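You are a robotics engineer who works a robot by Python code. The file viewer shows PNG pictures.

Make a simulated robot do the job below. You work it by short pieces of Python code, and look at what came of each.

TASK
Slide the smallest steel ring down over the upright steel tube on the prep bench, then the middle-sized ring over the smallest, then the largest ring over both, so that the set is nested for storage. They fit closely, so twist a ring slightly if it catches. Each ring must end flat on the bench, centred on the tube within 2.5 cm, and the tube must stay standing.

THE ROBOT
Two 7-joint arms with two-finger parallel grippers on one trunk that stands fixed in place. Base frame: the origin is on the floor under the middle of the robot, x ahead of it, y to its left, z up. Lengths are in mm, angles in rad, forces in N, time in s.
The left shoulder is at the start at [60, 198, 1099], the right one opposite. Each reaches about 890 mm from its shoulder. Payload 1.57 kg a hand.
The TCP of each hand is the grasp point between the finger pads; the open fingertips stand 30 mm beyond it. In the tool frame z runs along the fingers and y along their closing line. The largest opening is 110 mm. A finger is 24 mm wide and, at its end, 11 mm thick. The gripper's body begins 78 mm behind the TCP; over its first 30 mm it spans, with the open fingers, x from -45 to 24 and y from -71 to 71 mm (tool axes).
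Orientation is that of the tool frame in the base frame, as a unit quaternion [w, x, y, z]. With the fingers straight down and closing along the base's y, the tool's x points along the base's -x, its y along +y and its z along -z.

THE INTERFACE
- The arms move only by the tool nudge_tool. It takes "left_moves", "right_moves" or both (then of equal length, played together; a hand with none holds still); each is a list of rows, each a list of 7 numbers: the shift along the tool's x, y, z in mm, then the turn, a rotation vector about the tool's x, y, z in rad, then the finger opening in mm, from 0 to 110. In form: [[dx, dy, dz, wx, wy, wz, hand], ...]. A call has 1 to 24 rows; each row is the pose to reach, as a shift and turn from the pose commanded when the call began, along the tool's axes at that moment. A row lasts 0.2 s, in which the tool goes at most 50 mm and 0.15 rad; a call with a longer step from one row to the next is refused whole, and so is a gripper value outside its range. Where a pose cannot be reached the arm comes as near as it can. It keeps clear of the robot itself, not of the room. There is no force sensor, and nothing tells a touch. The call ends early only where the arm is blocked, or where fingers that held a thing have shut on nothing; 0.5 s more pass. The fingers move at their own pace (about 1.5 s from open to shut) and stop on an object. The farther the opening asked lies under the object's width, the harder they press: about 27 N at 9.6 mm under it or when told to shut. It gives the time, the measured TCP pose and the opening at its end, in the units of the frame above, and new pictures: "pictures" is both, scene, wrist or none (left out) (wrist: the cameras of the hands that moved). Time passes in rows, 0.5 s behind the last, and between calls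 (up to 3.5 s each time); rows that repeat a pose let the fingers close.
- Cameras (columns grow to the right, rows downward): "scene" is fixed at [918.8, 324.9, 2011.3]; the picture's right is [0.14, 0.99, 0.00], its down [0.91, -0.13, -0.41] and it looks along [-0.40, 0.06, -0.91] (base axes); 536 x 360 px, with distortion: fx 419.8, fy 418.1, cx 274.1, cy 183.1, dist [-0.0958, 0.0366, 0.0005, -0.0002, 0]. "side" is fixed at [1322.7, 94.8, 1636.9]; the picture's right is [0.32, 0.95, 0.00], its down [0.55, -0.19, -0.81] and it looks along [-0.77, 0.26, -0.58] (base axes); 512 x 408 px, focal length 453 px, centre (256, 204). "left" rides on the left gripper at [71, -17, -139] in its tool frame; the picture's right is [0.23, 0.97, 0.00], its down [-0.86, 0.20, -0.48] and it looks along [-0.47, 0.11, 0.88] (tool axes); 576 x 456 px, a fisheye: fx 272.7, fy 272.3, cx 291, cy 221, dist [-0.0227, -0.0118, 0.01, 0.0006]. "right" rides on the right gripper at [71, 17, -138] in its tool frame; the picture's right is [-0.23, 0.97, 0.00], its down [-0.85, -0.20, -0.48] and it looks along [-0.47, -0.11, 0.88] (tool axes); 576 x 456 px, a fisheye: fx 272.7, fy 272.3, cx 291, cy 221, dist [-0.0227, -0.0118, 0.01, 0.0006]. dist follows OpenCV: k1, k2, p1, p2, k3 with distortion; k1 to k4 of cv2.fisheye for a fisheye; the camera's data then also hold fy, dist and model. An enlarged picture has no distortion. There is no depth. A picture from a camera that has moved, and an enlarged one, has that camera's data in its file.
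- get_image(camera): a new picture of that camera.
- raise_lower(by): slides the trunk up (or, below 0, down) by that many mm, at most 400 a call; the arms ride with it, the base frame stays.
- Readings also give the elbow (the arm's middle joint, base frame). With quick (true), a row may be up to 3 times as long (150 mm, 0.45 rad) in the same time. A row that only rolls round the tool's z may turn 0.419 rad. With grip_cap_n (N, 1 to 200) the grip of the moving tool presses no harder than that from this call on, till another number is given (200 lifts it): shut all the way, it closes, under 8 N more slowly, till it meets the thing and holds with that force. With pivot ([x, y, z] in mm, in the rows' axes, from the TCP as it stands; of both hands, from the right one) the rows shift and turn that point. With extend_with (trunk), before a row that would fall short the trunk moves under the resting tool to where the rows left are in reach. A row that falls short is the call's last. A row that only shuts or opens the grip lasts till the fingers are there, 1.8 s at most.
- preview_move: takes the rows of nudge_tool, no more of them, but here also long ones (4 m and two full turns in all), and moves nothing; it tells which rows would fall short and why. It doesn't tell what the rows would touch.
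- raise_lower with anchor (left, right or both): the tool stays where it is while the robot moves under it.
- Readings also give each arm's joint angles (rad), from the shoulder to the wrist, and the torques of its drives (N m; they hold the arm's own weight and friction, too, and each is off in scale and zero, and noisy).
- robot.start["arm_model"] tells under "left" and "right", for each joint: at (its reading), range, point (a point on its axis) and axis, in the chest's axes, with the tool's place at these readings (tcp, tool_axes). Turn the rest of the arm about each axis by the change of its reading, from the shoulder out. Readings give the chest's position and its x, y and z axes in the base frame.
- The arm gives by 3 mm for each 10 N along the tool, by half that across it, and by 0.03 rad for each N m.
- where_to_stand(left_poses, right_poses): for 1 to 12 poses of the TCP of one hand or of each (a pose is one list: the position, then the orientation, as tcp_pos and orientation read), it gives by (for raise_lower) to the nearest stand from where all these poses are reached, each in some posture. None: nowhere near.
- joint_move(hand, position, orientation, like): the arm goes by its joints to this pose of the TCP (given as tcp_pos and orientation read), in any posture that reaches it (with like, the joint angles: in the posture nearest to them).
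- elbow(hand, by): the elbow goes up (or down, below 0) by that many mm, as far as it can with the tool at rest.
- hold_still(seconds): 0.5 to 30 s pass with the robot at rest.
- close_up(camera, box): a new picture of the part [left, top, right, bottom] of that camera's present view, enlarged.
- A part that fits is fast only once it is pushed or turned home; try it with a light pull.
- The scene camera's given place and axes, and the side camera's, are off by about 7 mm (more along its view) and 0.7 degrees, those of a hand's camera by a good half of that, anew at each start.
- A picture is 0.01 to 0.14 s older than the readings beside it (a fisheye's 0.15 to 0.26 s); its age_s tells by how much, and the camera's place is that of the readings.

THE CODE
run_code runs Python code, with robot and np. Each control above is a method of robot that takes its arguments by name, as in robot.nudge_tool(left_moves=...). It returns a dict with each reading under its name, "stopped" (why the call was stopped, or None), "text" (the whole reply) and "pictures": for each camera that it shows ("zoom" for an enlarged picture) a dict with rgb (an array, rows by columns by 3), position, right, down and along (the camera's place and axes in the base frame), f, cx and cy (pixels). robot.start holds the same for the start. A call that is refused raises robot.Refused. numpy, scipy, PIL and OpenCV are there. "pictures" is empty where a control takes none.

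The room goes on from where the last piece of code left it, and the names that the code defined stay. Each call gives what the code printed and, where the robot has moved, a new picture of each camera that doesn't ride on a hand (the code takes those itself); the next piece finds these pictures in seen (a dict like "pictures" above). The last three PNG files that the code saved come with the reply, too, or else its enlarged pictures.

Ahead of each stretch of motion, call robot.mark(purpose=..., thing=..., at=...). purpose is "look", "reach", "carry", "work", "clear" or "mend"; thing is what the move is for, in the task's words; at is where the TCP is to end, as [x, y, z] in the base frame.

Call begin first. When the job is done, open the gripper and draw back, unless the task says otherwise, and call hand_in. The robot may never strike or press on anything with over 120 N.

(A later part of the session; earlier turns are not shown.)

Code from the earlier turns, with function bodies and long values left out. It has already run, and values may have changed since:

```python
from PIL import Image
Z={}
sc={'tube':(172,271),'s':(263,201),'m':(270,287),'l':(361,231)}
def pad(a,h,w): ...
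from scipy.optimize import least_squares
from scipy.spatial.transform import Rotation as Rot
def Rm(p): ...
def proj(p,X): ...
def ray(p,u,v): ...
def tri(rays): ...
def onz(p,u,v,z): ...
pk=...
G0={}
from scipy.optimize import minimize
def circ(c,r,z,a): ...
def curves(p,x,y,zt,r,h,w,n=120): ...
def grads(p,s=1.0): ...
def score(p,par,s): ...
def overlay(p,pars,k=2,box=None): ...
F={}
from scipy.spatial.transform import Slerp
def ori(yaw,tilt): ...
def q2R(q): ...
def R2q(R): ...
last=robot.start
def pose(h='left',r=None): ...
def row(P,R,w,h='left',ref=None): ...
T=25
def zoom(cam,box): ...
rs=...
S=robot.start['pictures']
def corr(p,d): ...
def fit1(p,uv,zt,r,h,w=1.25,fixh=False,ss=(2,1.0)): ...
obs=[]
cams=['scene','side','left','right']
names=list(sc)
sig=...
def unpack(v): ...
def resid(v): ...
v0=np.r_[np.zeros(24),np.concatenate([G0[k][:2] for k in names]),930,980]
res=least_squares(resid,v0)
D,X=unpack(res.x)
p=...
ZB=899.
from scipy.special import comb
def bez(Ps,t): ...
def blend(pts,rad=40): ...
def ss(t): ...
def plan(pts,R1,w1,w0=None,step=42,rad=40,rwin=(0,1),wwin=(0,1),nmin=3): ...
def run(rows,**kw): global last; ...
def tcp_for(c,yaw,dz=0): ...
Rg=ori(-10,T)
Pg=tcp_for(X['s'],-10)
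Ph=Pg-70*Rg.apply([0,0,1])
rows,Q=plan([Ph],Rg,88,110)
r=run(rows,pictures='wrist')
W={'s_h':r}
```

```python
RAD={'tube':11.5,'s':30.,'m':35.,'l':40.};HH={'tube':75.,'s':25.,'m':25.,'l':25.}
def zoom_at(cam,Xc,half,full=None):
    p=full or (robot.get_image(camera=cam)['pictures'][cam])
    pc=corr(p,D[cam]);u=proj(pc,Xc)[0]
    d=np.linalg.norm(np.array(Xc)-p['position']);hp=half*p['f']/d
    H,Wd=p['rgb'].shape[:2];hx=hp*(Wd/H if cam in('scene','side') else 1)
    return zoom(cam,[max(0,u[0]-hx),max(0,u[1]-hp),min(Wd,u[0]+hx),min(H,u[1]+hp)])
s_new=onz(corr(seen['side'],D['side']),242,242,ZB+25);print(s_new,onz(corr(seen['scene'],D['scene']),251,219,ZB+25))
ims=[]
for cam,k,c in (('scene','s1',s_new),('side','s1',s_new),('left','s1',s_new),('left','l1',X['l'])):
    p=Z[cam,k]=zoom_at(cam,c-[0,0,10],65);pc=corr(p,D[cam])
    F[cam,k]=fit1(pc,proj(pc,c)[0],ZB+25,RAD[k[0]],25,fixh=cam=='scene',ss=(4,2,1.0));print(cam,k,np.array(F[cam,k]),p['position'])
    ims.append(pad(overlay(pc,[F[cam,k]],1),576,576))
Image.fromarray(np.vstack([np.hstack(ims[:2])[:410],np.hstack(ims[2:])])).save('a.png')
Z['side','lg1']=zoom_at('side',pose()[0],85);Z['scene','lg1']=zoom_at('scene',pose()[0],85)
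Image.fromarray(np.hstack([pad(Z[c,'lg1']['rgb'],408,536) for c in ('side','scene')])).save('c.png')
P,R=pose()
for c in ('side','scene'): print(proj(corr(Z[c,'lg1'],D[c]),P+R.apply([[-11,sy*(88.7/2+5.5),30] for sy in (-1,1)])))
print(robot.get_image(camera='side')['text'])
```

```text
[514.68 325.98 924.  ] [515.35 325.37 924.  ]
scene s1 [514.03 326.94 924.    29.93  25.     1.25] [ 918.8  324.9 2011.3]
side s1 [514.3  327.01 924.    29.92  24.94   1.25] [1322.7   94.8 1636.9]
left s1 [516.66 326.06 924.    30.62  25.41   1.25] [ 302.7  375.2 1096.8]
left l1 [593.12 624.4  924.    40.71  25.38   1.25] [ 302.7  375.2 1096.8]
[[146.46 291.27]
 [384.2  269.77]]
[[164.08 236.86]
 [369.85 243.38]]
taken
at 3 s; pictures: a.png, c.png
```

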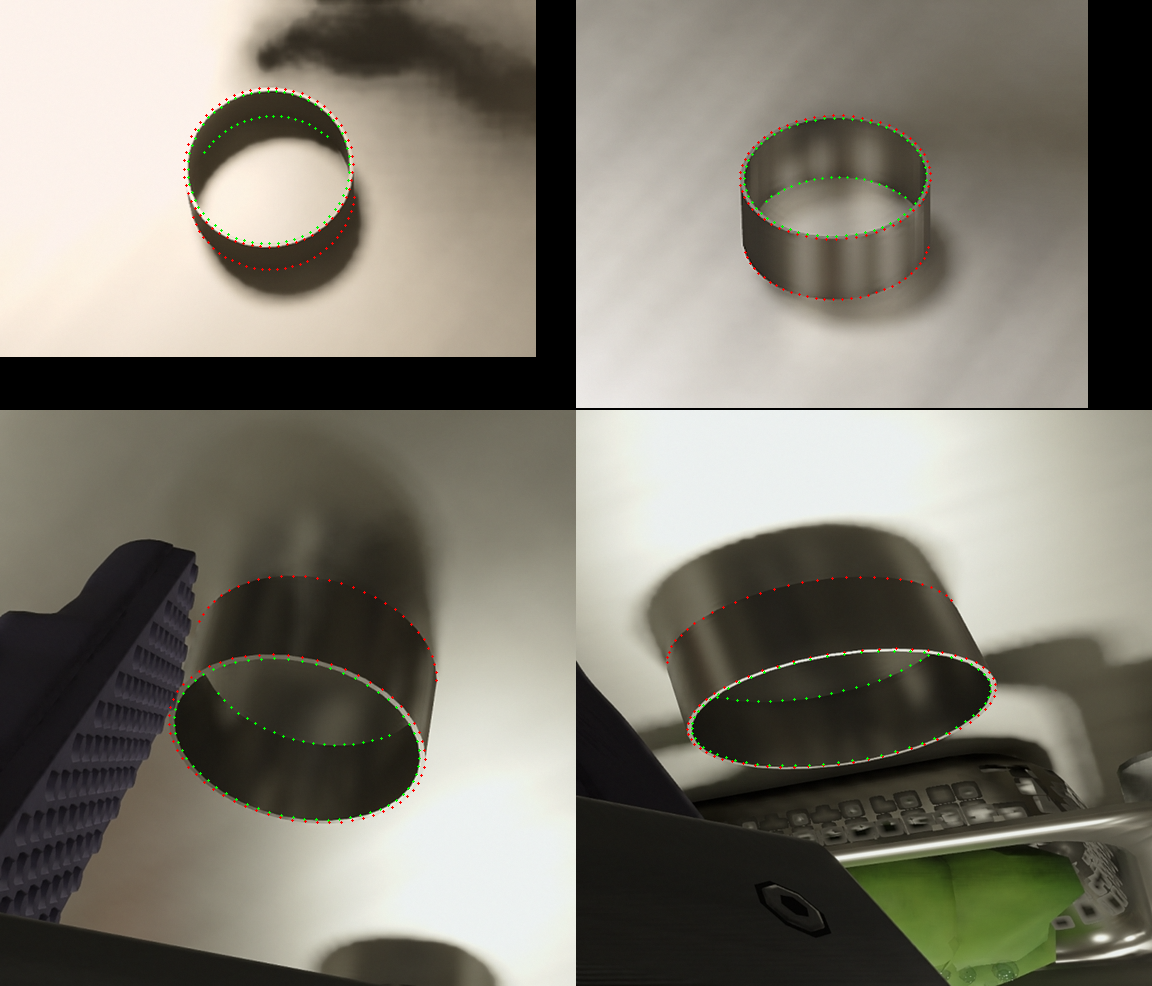

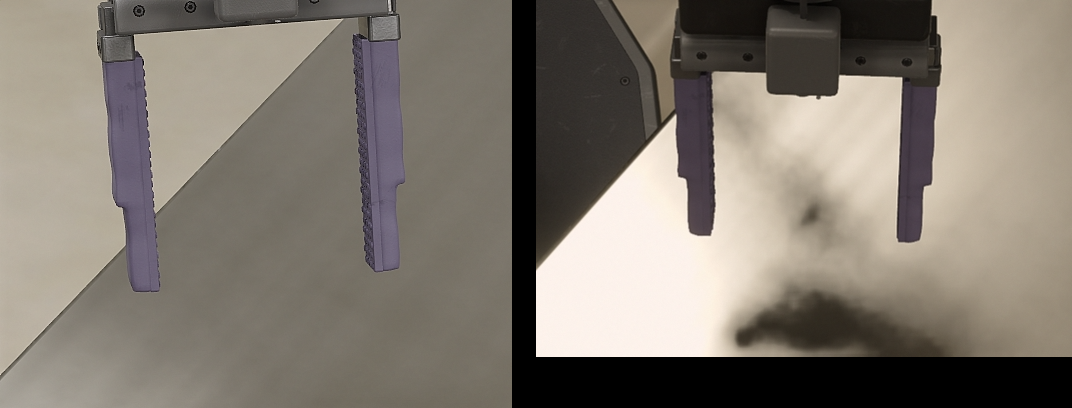

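```python
robs=[] # cam,pic,name,r/dist,rel sigma
def add_ring(cam,key,name,spx=1.5,srel=0.005,Dc=None):
    p=Z[key];pc=corr(p,D[cam] if Dc is None else Dc);f=F[key]
    if spx: obs.append((cam,p,name,proj(pc,f[:3])[0],spx))
    if srel: robs.append((cam,p,name,f[3]/np.linalg.norm(np.array(f[:3])-pc['position']),srel))
for k in 'sml': add_ring('side',('side',k),k,None,0.004,np.zeros(6))
add_ring('right',('right0','s'),'s',None,0.006,np.zeros(6));add_ring('right',('right0','l'),'l',None,0.004,np.zeros(6))
add_ring('scene',('scene','s1'),'s1',1.5,None);add_ring('side',('side','s1'),'s1',1,.004)
add_ring('left',('left','s1'),'s1',3,.004);add_ring('left',('left','l1'),'l',3,.004)
for c,uvs in (('side',[(146,291),(385,270.5)]),('scene',[(165,235.5),(372,241.5)])):
    for sy,uv in zip((-1,1),uvs): obs.append((c,Z[c,'lg1'],P+R.apply([-11,sy*(88.7/2+5.5),30]),uv,2.5))
names=['tube','s','m','l','s1']
def unpack(v):
    D={c:v[6*i:6*i+6]*sig[c] for i,c in enumerate(cams)}
    X={k:np.array([v[29+2*i],v[30+2*i],v[25] if k[0]=='t' else v[24]]) for i,k in enumerate(names)}
    return D,X,dict(zip('sml',v[26:29]))
def resid(v):
    D,X,Rr=unpack(v);o=list(v[:24])
    for cam,p,k,uv,s in obs: o+=list((proj(corr(p,D[cam]),X[k] if isinstance(k,str) else k)[0]-uv)/s)
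    for cam,p,k,a,s in robs: o.append((Rr[k[0]]/np.linalg.norm(X[k]-corr(p,D[cam])['position'])/a-1)/s)
    return np.array(o)
def solve():
    global D,X
    v0=np.r_[np.zeros(24),924,974,30,35,40,np.concatenate([X.get(k,X['tube'])[:2] for k in names])]
    res=least_squares(resid,v0);D,X,Rr=unpack(res.x)
    print(res.fun);print(X,Rr,D['left'][:3],D['left'][3:]*1000);print(np.sqrt(np.diag(np.linalg.inv(res.jac.T@res.jac)))[24:])
solve()
```

```text
[ 0.03 -0.57  0.71  1.35  0.5  -0.15 -0.7  -0.1  -0.11  0.26 -0.18 -0.15 -0.75 -0.42  0.91 -1.19 -0.8  -0.43  0.6  -0.15  0.53  0.03 -0.11  0.38  0.17  0.05
 -0.35 -0.44 -0.04 -0.01  0.26  0.17 -0.13 -0.03  0.42 -0.35  0.04  0.   -0.34 -0.09 -0.   -0.14 -0.03  0.45 -0.88  1.51  0.71  0.21 -0.34  0.02  0.8   0.23
 -0.73 -0.1   0.45  0.29 -0.35 -0.11  0.54 -0.05 -0.56 -0.22  0.23 -0.02 -0.18  0.22  0.33 -0.8   0.21 -0.31  0.42  0.33 -0.11 -0.1  -0.11  0.29 -0.59  0.38
  1.66  0.    0.5  -0.15 -0.61 -0.8  -0.78  0.11]
{'tube': array([638.08, 108.13, 975.27]), 's': array([464.79, 363.77, 924.46]), 'm': array([705.34, 350.65, 924.46]), 'l': array([588.6 , 617.75, 924.46]), 's1': array([514.49, 326.58, 924.46])} {'s': np.float64(29.81551867850691), 'm': np.float64(34.85284009538037), 'l': np.float64(39.73807030200404)} [-2.24 -1.26  3.66] [-7.13 -4.82 -2.6 ]
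[1.27 1.55 0.1  0.17 0.14 1.17 0.81 1.09 0.63 0.99 0.95 1.2  1.18 1.05 0.61]
at 3 s; pictures: none, as the robot has not moved
```

```python
ZB=899.6
Rg=ori(-25,T);Pg=tcp_for(X['s1'],-25)
rows,Q=plan([Pg-50*Rg.apply([0,0,1]),Pg],Rg,88,step=28,rad=22,rwin=(0,.65))
print(Q,robot.preview_move(left_moves=rows)['text'])
robot.mark(purpose='reach',thing='smallest steel ring',at=[float(x) for x in Pg])
r=run(rows,pictures='wrist');W['s_g']=r
def look3(c,key,rad,zt=None,cs=('scene','side','left'),half=65,extra=()):
    ims=[];zt=ZB+25 if zt is None else zt;c=np.r_[c[:2],zt]
    for cam in cs:
        p=Z[cam,key]=zoom_at(cam,c-[0,0,5],half);pc=corr(p,D[cam])
        F[cam,key]=fit1(pc,proj(pc,c)[0],zt,rad,25,fixh=cam=='scene',ss=(3,2,1.0));print(cam,key,np.array(F[cam,key]))
        ims.append(pad(overlay(pc,[F[cam,key]]+list(extra),1),576,p['rgb'].shape[1]))
    Image.fromarray(np.hstack(ims)).save('a.png')
look3(X['s1'],'s2',30)
print((pose()[1]*Rg.inv()).as_rotvec(degrees=True))
```

```text
[[433.56 366.17 998.37]
 [455.33 355.26 991.36]
 [476.82 344.52 983.44]
 [493.16 336.54 966.28]
 [503.1  331.89 943.45]
 [506.34 330.38 935.8 ]] every row is in reach
rows 6 stopped None
time: 4.1
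left_tcp_pos: [506.1, 328.1, 935.9]
left_orientation: [0.213, 0.213, 0.952, -0.047]
left_width: 88.7
left_joint angles: [0.742, 0.208, 0.384, 2.053, -0.14, 0.475, -0.782]
left_joint torques: [-2.02, -11.64, 3.69, -5.08, 0.14, -0.53, -0.02]
left_elbow: [136.8, 351.7, 1357.1]
right_tcp_pos: [387.6, 51.1, 1131.1]
left joints allow a turn about the tool's z of: [2.967, -4.712]
trunk travel left (down, up): [-547.0, 43.0]
chest position: [1.0, 1.5, 1099.4]
chest axes: [[1.0, 0.0, -0.0013], [0.0, 1.0, -0.001], [0.0013, 0.001, 1.0]]
scene s2 [514.14 326.51 924.6   30.1   25.     1.25]
side s2 [514.59 326.62 924.6   29.94  25.03   1.25]
left s2 [513.84 328.46 924.6   29.15  23.85   1.25]
[-0.02 -0.22 -0.21]
at 4 s; pictures: scene, side, a.png
```

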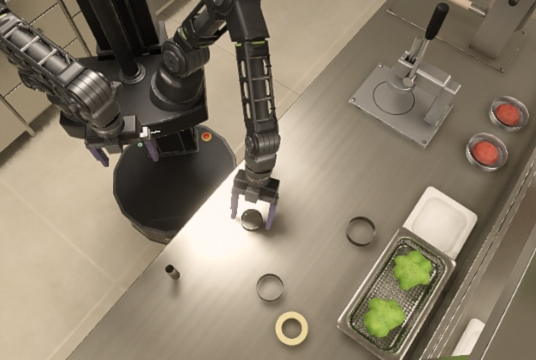

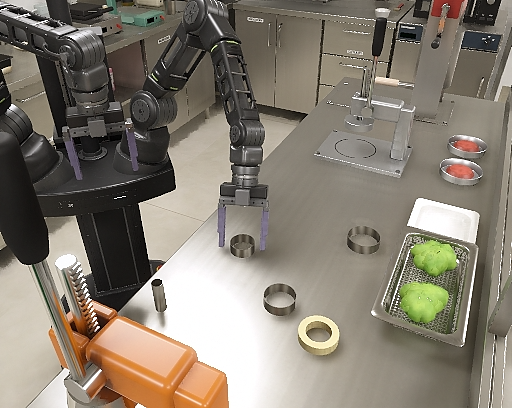

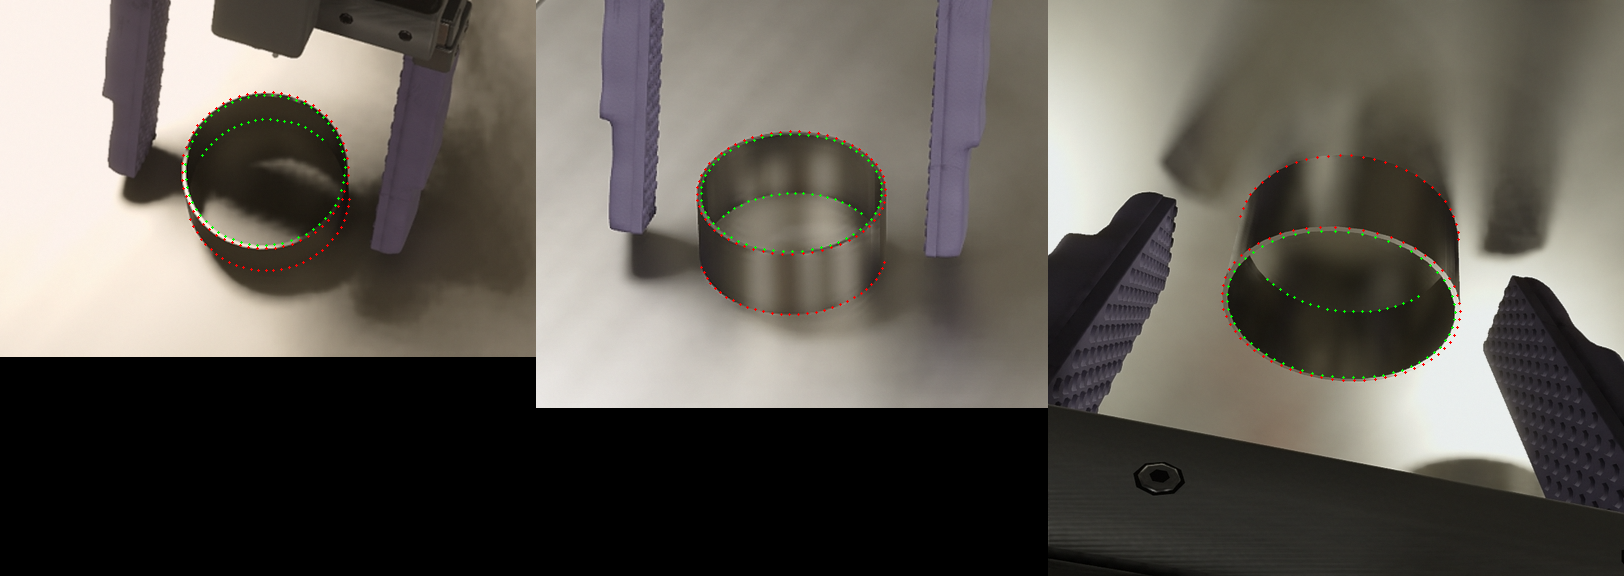

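```python
add_ring('left',('left','s2'),'s1',3,.003);solve()
r=run([[0,0,0,0,0,0,48]],grip_cap_n=20,pictures='wrist');W['s_c']=r
look3(X['s1'],'s3',30)
```

```text
[ 0.04 -0.82  0.62  1.21  0.51 -0.23 -0.66 -0.19 -0.21  0.21 -0.2  -0.22 -1.05 -0.05  0.46 -0.74 -0.57 -0.64  0.44 -0.04  0.47 -0.05 -0.02  0.29  0.15  0.04
 -0.44 -0.39 -0.08 -0.03  0.41 -0.   -0.12 -0.03  0.35 -0.41  0.07  0.01 -0.32 -0.22 -0.01 -0.07  0.01  0.28 -0.47  1.48  0.8   0.19 -0.3   0.06  0.89  0.25
 -0.68 -0.01  0.71  0.1  -0.2  -0.22  0.74 -0.23 -0.42 -0.32  0.13  0.29 -0.22  0.47  1.55 -0.81 -0.4  -0.55  0.34  0.21 -0.28 -0.13 -0.15  0.16 -0.72  0.33
 -1.18  0.23  1.6  -0.    0.85 -0.28 -0.32 -0.84 -2.48 -0.53  1.4 ]
{'tube': array([638.53, 108.1 , 975.23]), 's': array([465.06, 363.84, 924.49]), 'm': array([705.72, 350.96, 924.49]), 'l': array([588.58, 618.34, 924.49]), 's1': array([514.96, 326.63, 924.49])} {'s': np.float64(29.83452523615645), 'm': np.float64(34.891469242381945), 'l': np.float64(39.84091945967513)} [-3.14 -0.15  1.83] [-4.42 -3.4  -3.84]
[1.22 1.53 0.1  0.17 0.14 1.16 0.81 1.05 0.62 0.97 0.94 1.18 1.15 1.   0.61]
rows 1 stopped None
time: 5.9
left_tcp_pos: [505.9, 330.3, 936.2]
left_orientation: [0.216, 0.213, 0.952, -0.049]
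left_width: 51.1
left_joint angles: [0.752, 0.208, 0.389, 2.053, -0.126, 0.473, -0.798]
left_joint torques: [-2.04, -11.19, 3.84, -5.02, 0.09, -0.35, -0.04]
left_elbow: [138.1, 349.5, 1356.1]
right_tcp_pos: [387.7, 51.2, 1131.0]
left joints allow a turn about the tool's z of: [2.967, -4.712]
trunk travel left (down, up): [-547.0, 43.0]
chest position: [1.0, 1.5, 1099.4]
chest axes: [[1.0, 0.0, -0.0013], [0.0, 1.0, -0.001], [0.0013, 0.001, 1.0]]
scene s3 [514.41 325.83 924.6   30.23  25.     1.25]
side s3 [514.86 325.91 924.6   30.    25.03   1.25]
left s3 [515.62 326.29 924.6   30.1   24.98   1.25]
at 6 s; pictures: scene, side, a.png
```

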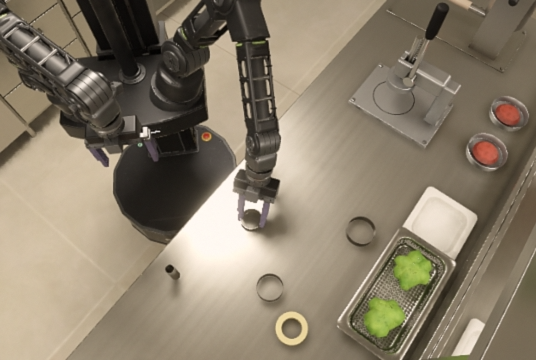

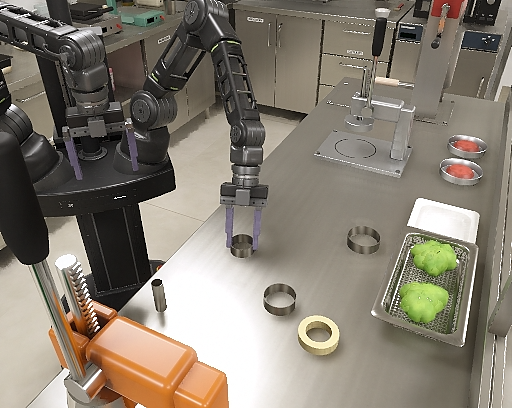

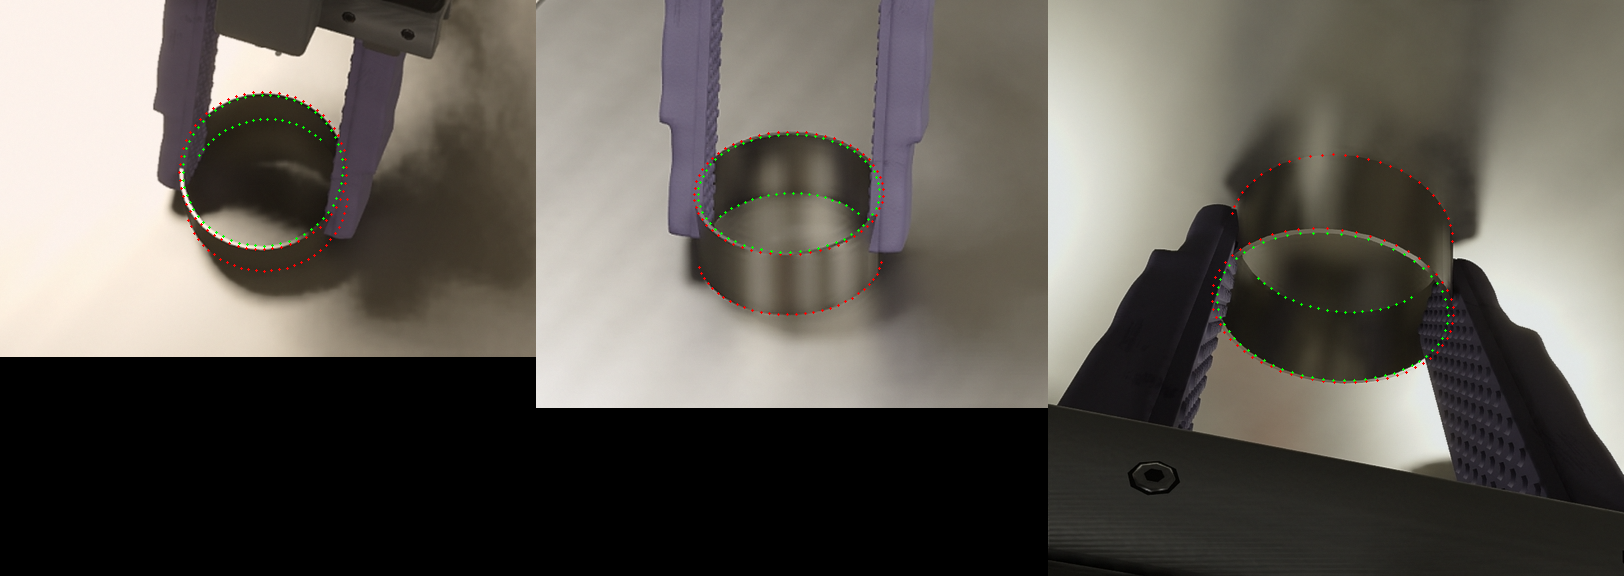

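```python
g=robot.get_image(camera='left');print({k:v for k,v in g.items() if k!='pictures'},g['pictures']['left']['position'],W['s_c']['pictures']['left']['position'],W['s_h']['pictures']['left']['position'])
P,R=pose();c=np.array([514.8,325.9,920.]);yv=R.apply([0,1,0])
ims=[zoom_at('left',c-28*yv,25),zoom_at('left',c+28*yv,25),zoom_at('scene',c,45),zoom_at('side',c,45)]
ims=[pad(p['rgb'],576,576) for p in ims]
Image.fromarray(np.vstack([np.hstack(ims[:2]),np.hstack(ims[2:])[:410]])).save('a.png')
p=zoom_at('right',c,50);Image.fromarray(p['rgb']).save('b.png')
```

```text
{'stopped': None, 'text': 'taken', 'taken': ''} [ 387.3  368.9 1031.2] [ 387.3  368.9 1031.2] [ 302.7  375.2 1096.8]
at 6 s; pictures: a.png, b.png
```

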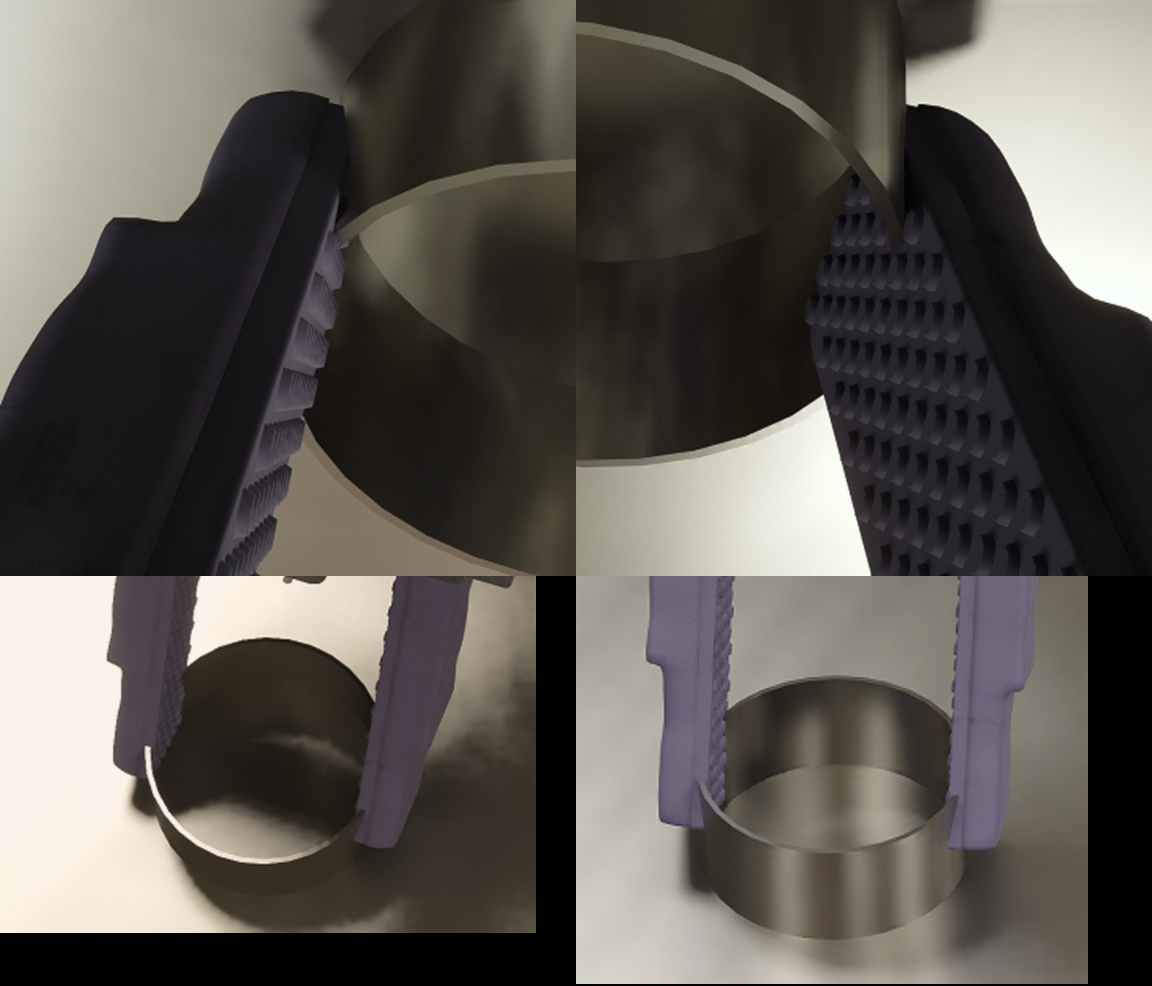

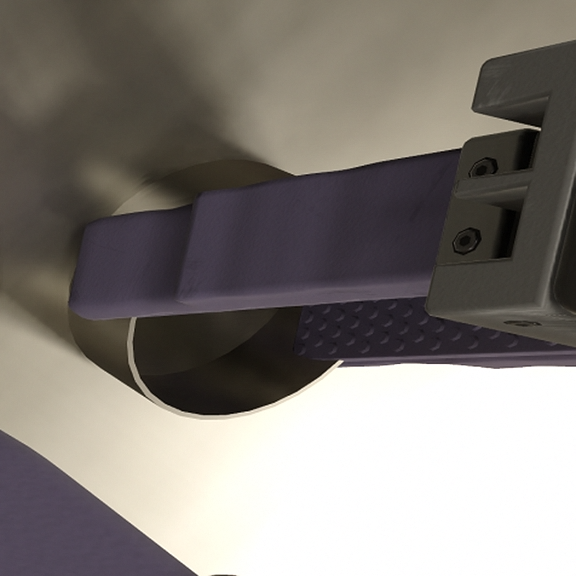

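```python
obs.pop();robs.pop()
add_ring('left',('left','s3'),'s3',3,.005);add_ring('side',('side','s3'),'s3',1,None);add_ring('scene',('scene','s3'),'s3',1.5,None)
names.append('s3');X['s3']=X['s1'].copy();solve()
r=run([[0,0,0,0,0,0,55]],pictures='wrist');W['s_c2']=r
ims=[zoom_at('left',c-28*yv,25),zoom_at('left',c+28*yv,25),zoom_at('scene',c,45),zoom_at('side',c,45)]
ims=[pad(p['rgb'],576,576) for p in ims]
Image.fromarray(np.vstack([np.hstack(ims[:2]),np.hstack(ims[2:])[:410]])).save('b.png')
look3(X['s1'],'s4',30)
```

```text
[ 0.05 -0.7   0.68  1.27  0.5  -0.18 -0.68 -0.14 -0.14  0.24 -0.19 -0.18 -1.06 -0.38  0.83 -1.23 -0.52 -0.49  0.56 -0.07  0.51 -0.02 -0.07  0.36  0.15  0.04
 -0.42 -0.47 -0.1  -0.04  0.25  0.08 -0.12 -0.03  0.43 -0.34  0.08  0.02 -0.3  -0.11  0.   -0.1  -0.03  0.37 -0.74  1.52  0.74  0.23 -0.32  0.06  0.82  0.17
 -0.7  -0.14  0.52  0.26 -0.31 -0.12  0.59 -0.15 -0.53 -0.3   0.06 -0.09 -0.39  0.2   0.98 -0.66  0.06 -0.34  0.39  0.35 -0.17 -0.05 -0.12  0.17 -0.63  0.29
 -0.81 -0.16  0.12 -0.02  0.34  0.46  1.6  -0.    0.68 -0.23 -0.47 -0.87 -1.09 -0.22  0.62]
{'tube': array([638.35, 108.16, 975.44]), 's': array([465.05, 363.75, 924.67]), 'm': array([705.57, 350.73, 924.67]), 'l': array([588.71, 617.84, 924.67]), 's1': array([514.72, 326.52, 924.67]), 's3': array([514.63, 325.89, 924.67])} {'s': np.float64(29.808502394003376), 'm': np.float64(34.85632240904253), 'l': np.float64(39.771337124986054)} [-3.19 -1.13  3.3 ] [-7.4  -3.1  -2.95]
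[1.19 1.53 0.1  0.17 0.14 1.15 0.81 1.04 0.62 0.97 0.94 1.18 1.16 1.   0.6  0.99 0.61]
rows 1 stopped None
time: 6.6
left_tcp_pos: [505.7, 330.3, 936.3]
left_orientation: [0.215, 0.212, 0.952, -0.047]
left_width: 54.9
left_joint angles: [0.747, 0.206, 0.386, 2.056, -0.131, 0.471, -0.792]
left_joint torques: [-2.38, -10.74, 3.73, -5.33, 0.0, -0.37, 0.04]
left_elbow: [141.2, 350.0, 1358.4]
right_tcp_pos: [387.4, 52.0, 1130.1]
left joints allow a turn about the tool's z of: [2.967, -4.712]
trunk travel left (down, up): [-547.0, 43.0]
chest position: [1.0, 1.5, 1099.4]
chest axes: [[1.0, 0.0, -0.0013], [0.0, 1.0, -0.001], [0.0013, 0.001, 1.0]]
scene s4 [513.95 325.49 924.6   30.24  25.     1.25]
side s4 [514.28 325.54 924.6   29.93  25.08   1.25]
left s4 [514.34 326.64 924.6   29.77  24.4    1.25]
at 7 s; pictures: scene, side, b.png, a.png
```

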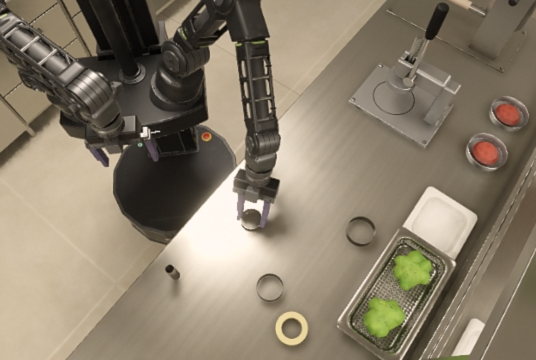

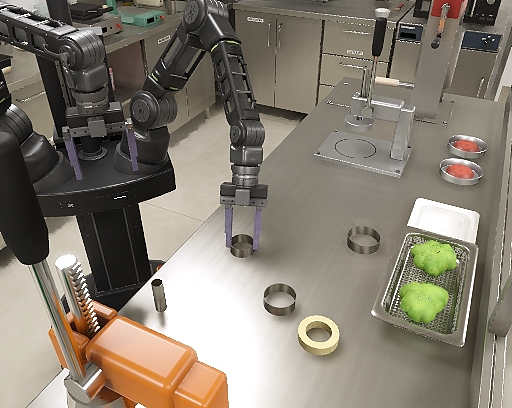

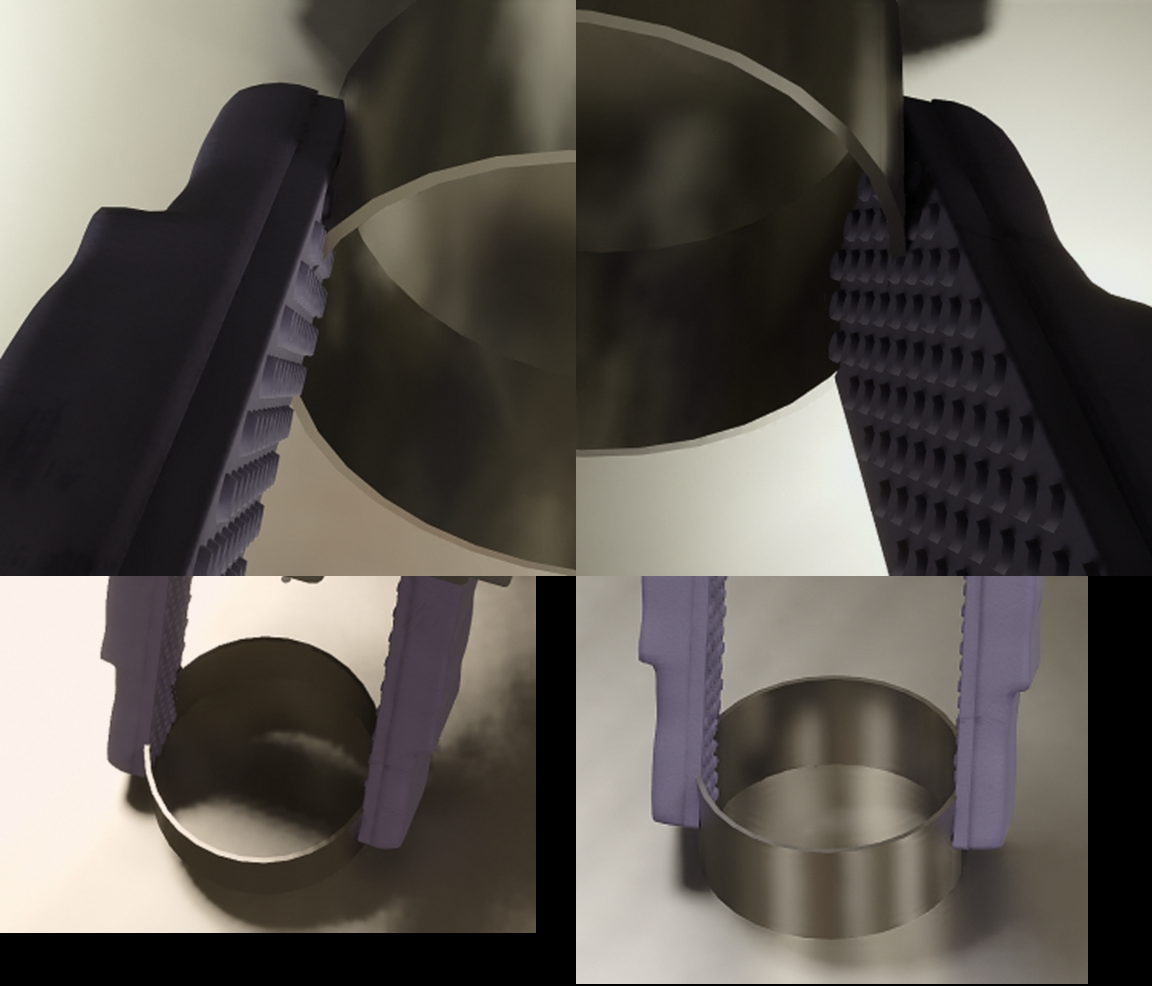

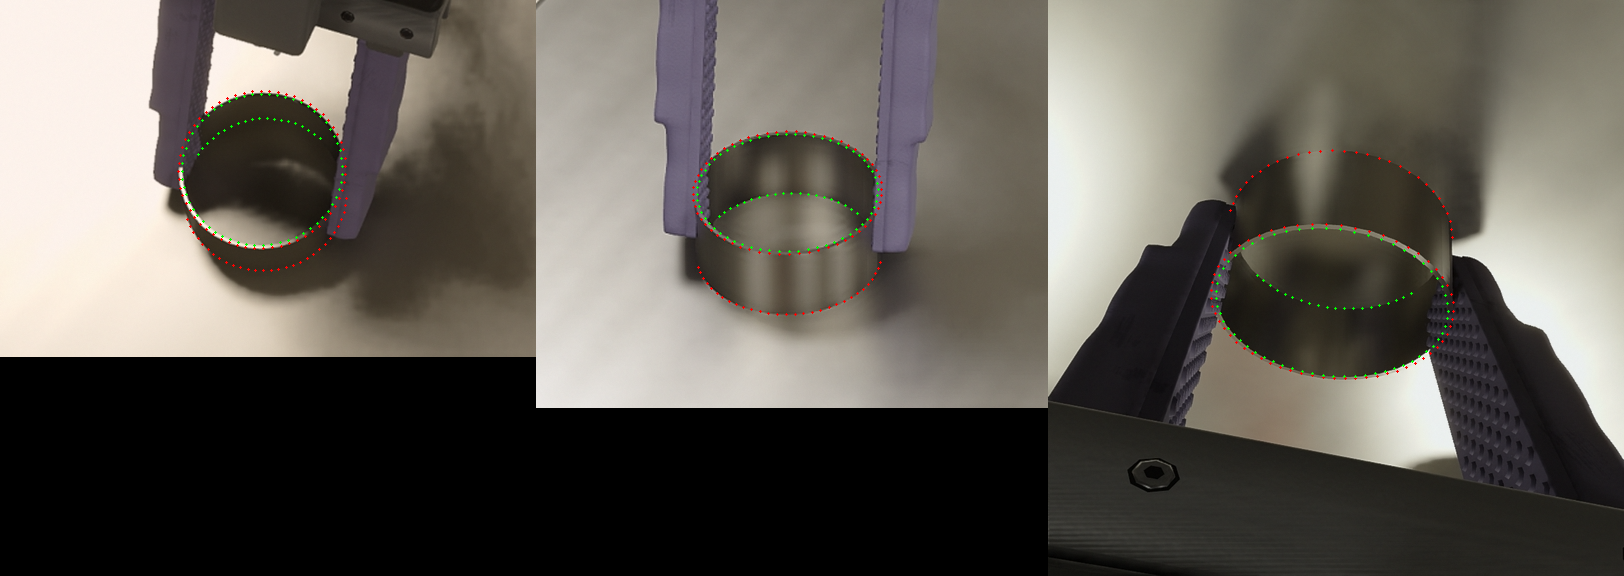

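```python
YT=-50
Rt=ori(YT,T);Pt=tcp_for(X['tube'],YT)
P,R=pose();Ph=Pt+[0,0,98]
mid=P+(Ph-P)*0.45;mid[2]=Ph[2]+3
rows,Q=plan([P+[0,0,50],mid,Ph],Rt,50,step=38,rad=[40,60],rwin=(.1,.9))
rows=[[0,0,0,0,0,0,50]]+rows
print(Q,robot.preview_move(left_moves=rows)['text'])
robot.mark(purpose='carry',thing='smallest steel ring',at=[float(x) for x in Pt])
r=run(rows,pictures='wrist');W['s_t']=r
Image.fromarray(r['pictures']['left']['rgb']).save('a.png')
```

```text
[[ 505.7   330.3   942.9 ]
 [ 506.58  328.81  962.58]
 [ 514.79  314.87  990.74]
 [ 530.77  287.77 1008.47]
 [ 547.84  258.79 1022.1 ]
 [ 565.68  228.54 1031.17]
 [ 583.98  197.49 1035.28]
 [ 602.41  166.22 1035.1 ]
 [ 619.16  137.79 1034.38]
 [ 629.21  120.74 1033.94]
 [ 632.56  115.05 1033.8 ]] every row is in reach
rows 12 stopped None
time: 9.6
left_tcp_pos: [631.7, 111.8, 1032.8]
left_orientation: [0.196, 0.414, 0.884, -0.094]
left_width: 51.8
left_joint angles: [0.264, 0.59, 0.546, 1.459, -0.433, 0.927, -0.541]
left_joint torques: [-3.63, -15.01, 6.04, -5.71, 0.19, -0.61, -0.01]
left_elbow: [253.7, 309.9, 1312.9]
right_tcp_pos: [387.3, 51.5, 1130.2]
left joints allow a turn about the tool's z of: [2.793, -4.189]
trunk travel left (down, up): [-547.0, 43.0]
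chest position: [2.4, 0.5, 1097.8]
chest axes: [[1.0, 0.0, -0.0018], [0.0, 1.0, -0.0006], [0.0018, 0.0006, 1.0]]
at 10 s; pictures: scene, side, a.png
```

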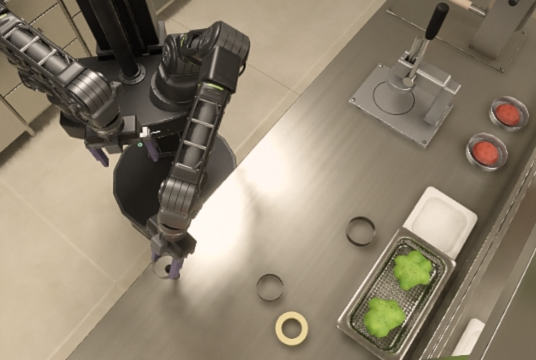

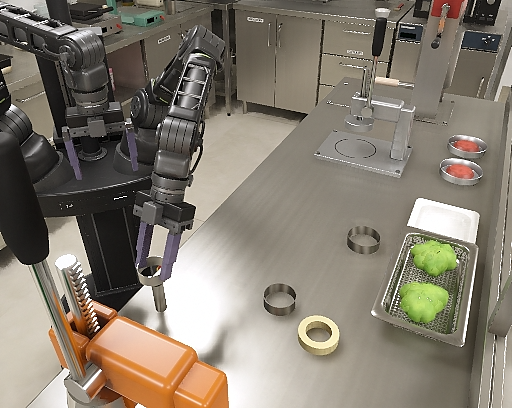

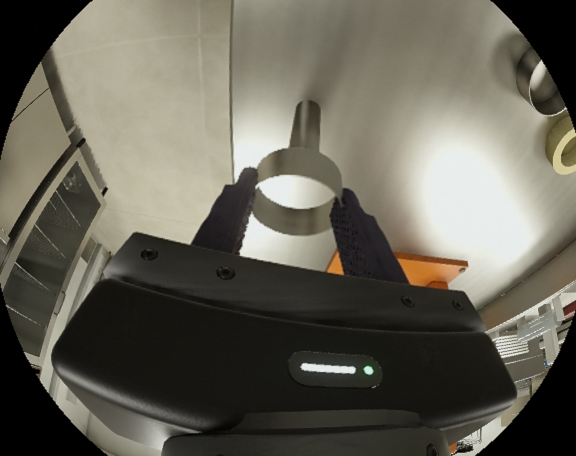

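```python
def campose():
    # TCP pose from the present hand camera data
    p=robot.get_image(camera='left')['pictures']['left']
    Rt_=Rot.from_matrix(Rm(p).T@CM.T);return np.array(p['position'])-Rt_.apply(CP),Rt_
CPs=[];CMs=[]
for r_ in [robot.start]+list(W.values()):
    P_,R_=pose(r=r_);p=r_['pictures']['left'];CPs.append(R_.inv().apply(p['position']-P_));CMs.append(R_.inv().as_matrix()@Rm(p).T)
print(np.array(CPs));CP=np.mean(CPs,0);CM=np.mean(CMs,0)
P,R=campose();print(P,(R*Rt.inv()).as_rotvec(degrees=True))
tub=(*X['tube'],11.5,75,1.25)
look3(X['tube'],'s5',30,zt=P[2]-11.6,half=110,extra=[tub])
```

```text
[[  69.8   -15.9  -140.  ]
 [  71.69  -15.58 -138.42]
 [  70.48  -13.7  -138.63]
 [  70.59  -15.78 -139.1 ]
 [  70.9   -15.26 -139.04]
 [  71.72  -14.26 -138.13]]
[ 632.28  112.91 1031.77] [-0.09 -0.04 -0.24]
scene s5 [ 636.97  106.67 1020.17   31.46   25.      1.25]
side s5 [ 636.5   104.57 1020.17   29.67   25.13    1.25]
left s5 [ 638.19  106.64 1020.17   29.48   23.8     1.25]
at 10 s; pictures: a.png
```

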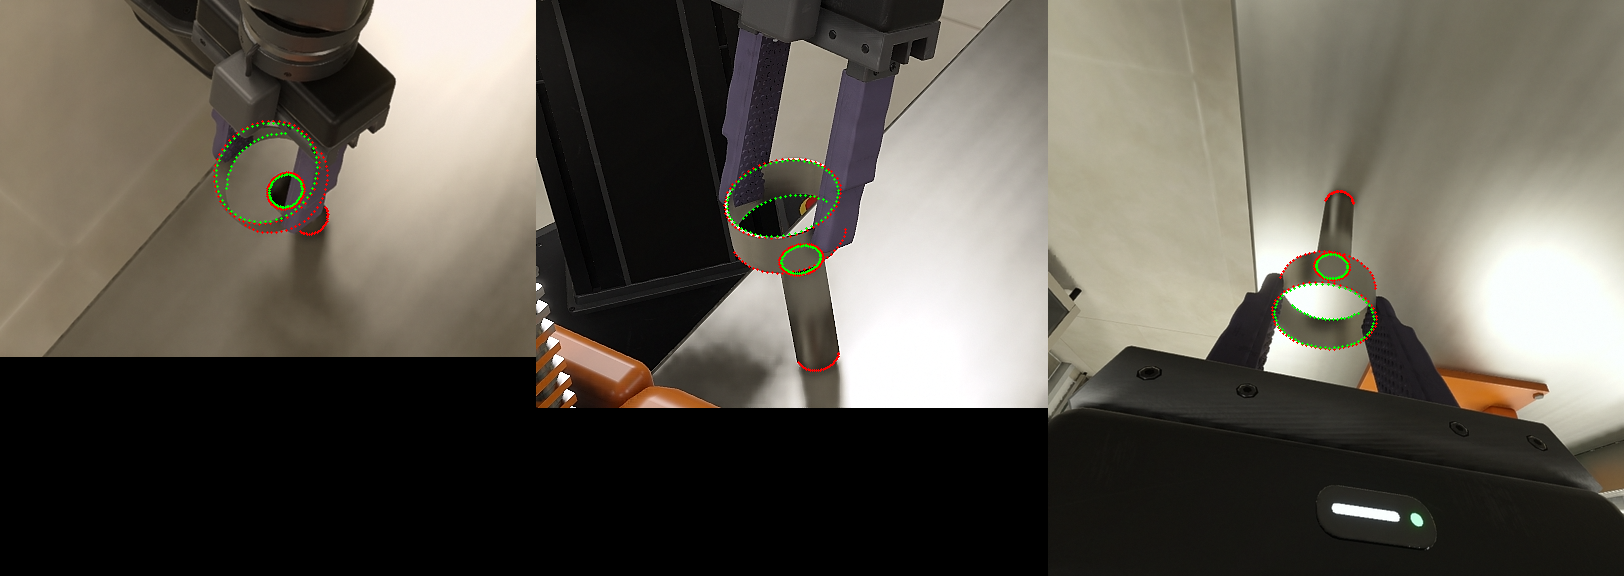

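```python
P,R=pose()
off=np.array([1.2,2.8,0])
rows,Q=plan([P+off+[0,0,-30],P+off+[0,0,-96]],R,50,step=20,rad=15)
print(Q)
r=run(rows,pictures='wrist');W['s_d']=r
look3(X['tube'],'s6',30,half=80,extra=[tub])
```

```text
[[ 631.91  112.28 1027.63]
 [ 632.51  113.68 1012.12]
 [ 632.87  114.54  993.96]
 [ 632.9   114.6   975.77]
 [ 632.9   114.6   957.58]
 [ 632.9   114.6   942.  ]
 [ 632.9   114.6   936.8 ]]
rows 7 stopped None
time: 11.3
left_tcp_pos: [633.6, 117.6, 936.3]
left_orientation: [0.197, 0.414, 0.884, -0.094]
left_width: 51.8
left_joint angles: [0.297, 0.7, 0.475, 1.557, -0.487, 0.712, -0.555]
left_joint torques: [-4.74, -14.12, 5.75, -5.41, 0.03, -0.55, -0.01]
left_elbow: [280.2, 318.7, 1280.9]
right_tcp_pos: [387.3, 51.6, 1130.2]
left joints allow a turn about the tool's z of: [2.793, -4.363]
trunk travel left (down, up): [-547.0, 43.0]
chest position: [2.4, 0.6, 1097.8]
chest axes: [[1.0, 0.0, -0.0018], [0.0, 1.0, -0.0006], [0.0018, 0.0006, 1.0]]
scene s6 [639.95 107.03 924.6   28.66  25.     1.25]
side s6 [639.05 108.86 924.6   29.98  24.98   1.25]
left s6 [639.49 108.91 924.6   29.73  24.49   1.25]
at 11 s; pictures: scene, side, a.png
```

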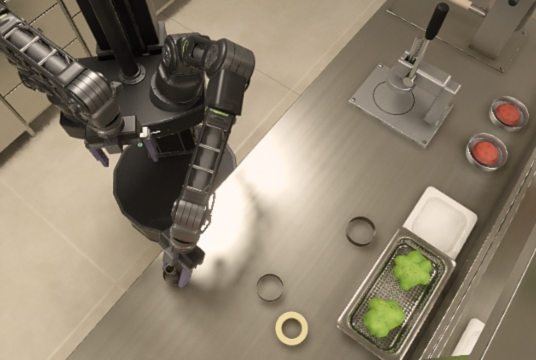

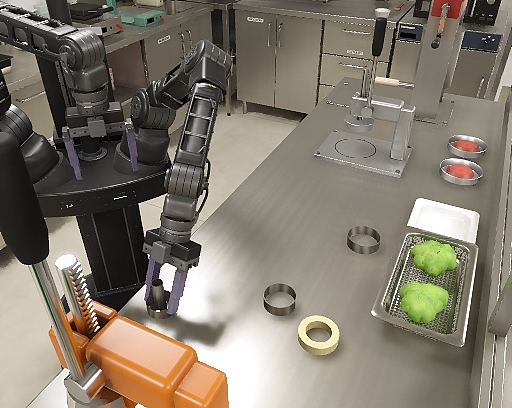

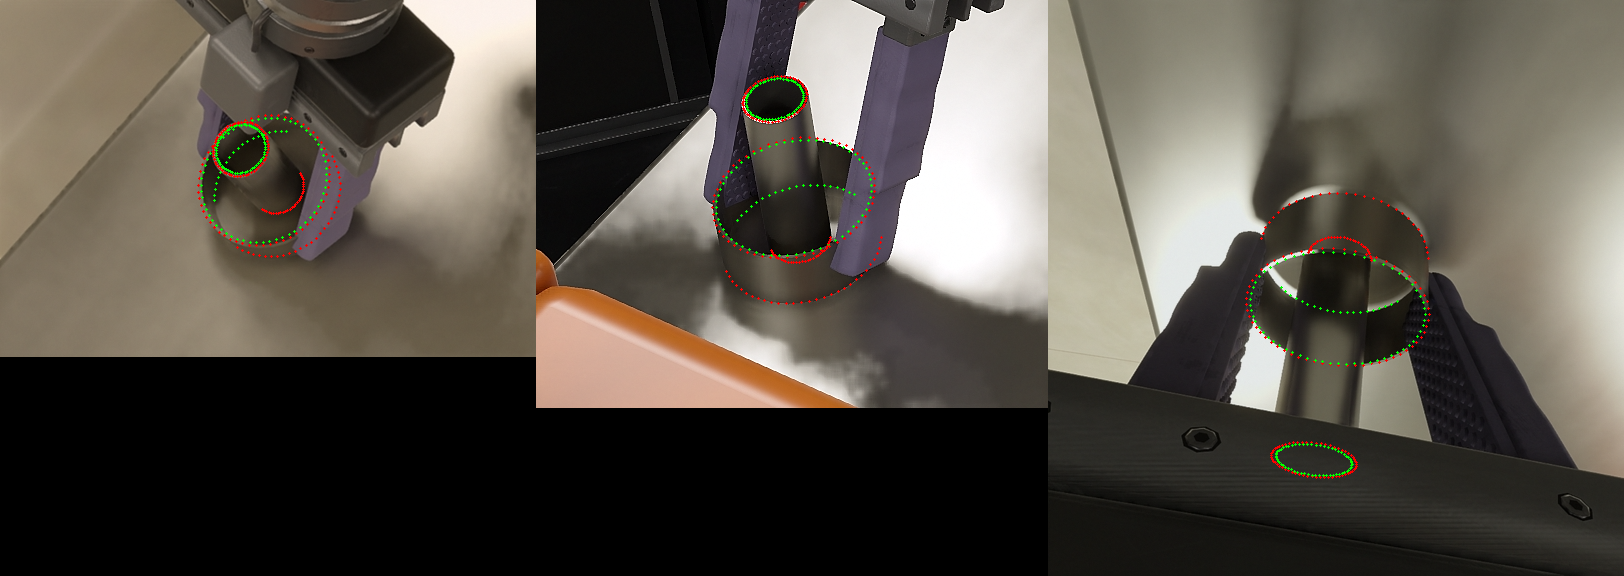

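```python
c=np.array([639.2,108.9,905]);ims=[zoom_at('left',c,40),zoom_at('side',c,45)]
print(ims[0]['position'],W['s_d']['pictures']['left']['position'],ims[0]['f'])
Image.fromarray(np.hstack([pad(p['rgb'],576,576) for p in ims])).save('a.png')
```

```text
[ 542.   201.5 1032.8] [ 542.   201.5 1032.8] 1251.9
at 11 s; pictures: a.png
```

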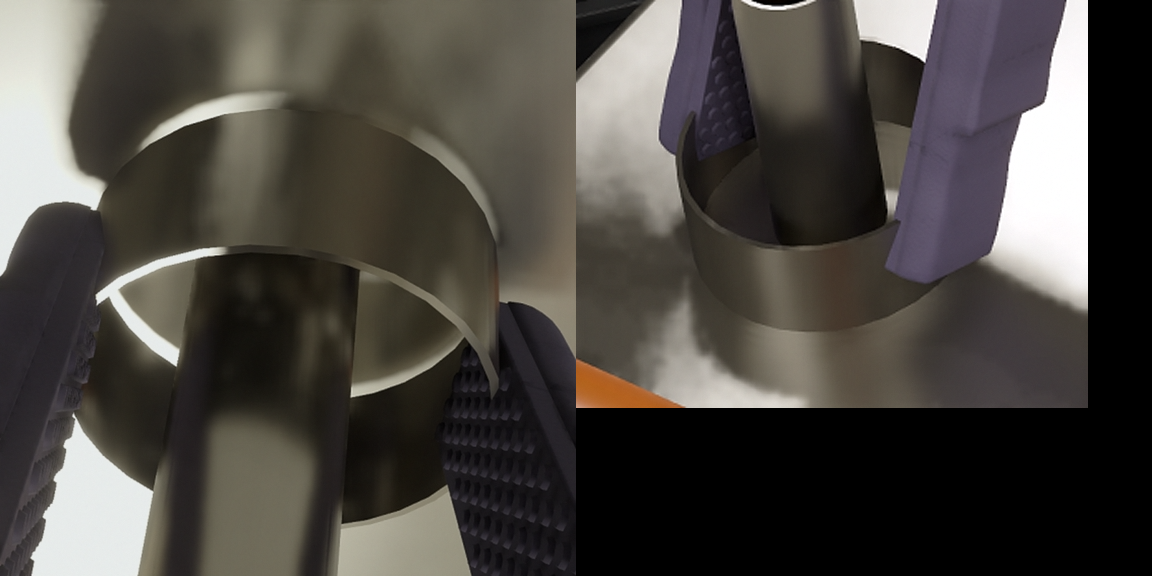

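```python
P,R=pose()
r=run([row(P+[0,0,-1.9],R,50)],pictures='none')
ims=[zoom_at('left',c,40)]
P,R=pose()
Rg=ori(-15,T);Pg=tcp_for(X['m'],-15,1.0);up=P-95*R.apply([0,0,1])
robot.mark(purpose='clear',thing='smallest steel ring',at=[float(x) for x in P])
r=run([[0,0,0,0,0,0,76]],pictures='none')
ims.append(zoom_at('left',c,40));look3(X['tube'],'s7',30,half=65,extra=[tub])
Image.fromarray(np.hstack([pad(p['rgb'],576,576) for p in ims])).save('b.png')
assert last['left_width']>72 and np.linalg.norm(np.array(F['side','s7'][:2])-X['tube'][:2])<6
rows,Q=plan([up,Pg-70*Rg.apply([0,0,1])],Rg,96,76,step=42,rad=45,rwin=(.25,1),wwin=(0,.3))
print(Q,robot.preview_move(left_moves=rows)['text'])
robot.mark(purpose='reach',thing='middle-sized ring',at=[float(x) for x in Pg])
r=run(rows,pictures='wrist');W['m_h']=r
```

```text
rows 1 stopped None
time: 11.7
left_tcp_pos: [633.8, 117.5, 936.2]
left_orientation: [0.199, 0.414, 0.883, -0.093]
left_width: 51.8
left_joint angles: [0.297, 0.7, 0.473, 1.557, -0.487, 0.71, -0.555]
left_joint torques: [-2.78, -12.81, 4.63, -4.49, -0.1, -0.1, -0.06]
left_elbow: [280.2, 318.7, 1280.9]
right_tcp_pos: [387.2, 51.5, 1130.3]
left joints allow a turn about the tool's z of: [2.793, -4.363]
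trunk travel left (down, up): [-547.0, 43.0]
chest position: [2.2, 0.5, 1097.9]
chest axes: [[1.0, 0.0, -0.0016], [0.0, 1.0, -0.0006], [0.0016, 0.0006, 1.0]]
rows 1 stopped None
time: 12.5
left_tcp_pos: [633.1, 118.1, 933.8]
left_orientation: [0.198, 0.414, 0.883, -0.094]
left_width: 75.8
left_joint angles: [0.298, 0.703, 0.473, 1.559, -0.487, 0.707, -0.559]
left_joint torques: [-4.52, -15.28, 5.95, -5.03, 0.1, -0.57, -0.03]
left_elbow: [279.6, 319.6, 1279.5]
right_tcp_pos: [387.3, 51.6, 1130.2]
left joints allow a turn about the tool's z of: [2.793, -4.363]
trunk travel left (down, up): [-547.0, 43.0]
chest position: [2.3, 0.6, 1097.8]
chest axes: [[1.0, 0.0, -0.0017], [0.0, 1.0, -0.0006], [0.0017, 0.0006, 1.0]]
scene s7 [639.32 109.66 924.6   31.09  25.     1.25]
side s7 [639.52 108.82 924.6   29.94  25.07   1.25]
left s7 [640.31 110.36 924.6   29.75  16.1    1.25]
[[ 631.    120.64  941.09]
 [ 624.71  128.24  962.97]
 [ 615.15  143.37  998.56]
 [ 616.28  176.8  1017.66]
 [ 626.72  215.26 1015.19]
 [ 637.66  253.54 1011.26]
 [ 648.6   291.82 1007.32]
 [ 659.55  330.1  1003.39]
 [ 666.11  353.06 1001.03]
 [ 668.3   360.72 1000.24]] every row is in reach
rows 10 stopped None
time: 15.0
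left_tcp_pos: [668.5, 358.4, 1000.9]
left_orientation: [0.214, 0.128, 0.968, -0.027]
left_width: 95.7
left_joint angles: [0.487, 0.578, 0.353, 1.309, -0.407, 0.848, -0.367]
left_joint torques: [-4.52, -16.35, 4.51, -6.01, 0.0, -0.64, 0.04]
left_elbow: [237.3, 357.6, 1295.9]
right_tcp_pos: [387.4, 52.0, 1130.1]
left joints allow a turn about the tool's z of: [2.967, -4.014]
trunk travel left (down, up): [-547.0, 43.0]
chest position: [2.2, 0.7, 1099.2]
chest axes: [[1.0, 0.0, -0.0017], [0.0, 1.0, -0.0011], [0.0017, 0.0011, 1.0]]
at 15 s; pictures: scene, side, a.png, b.png
```

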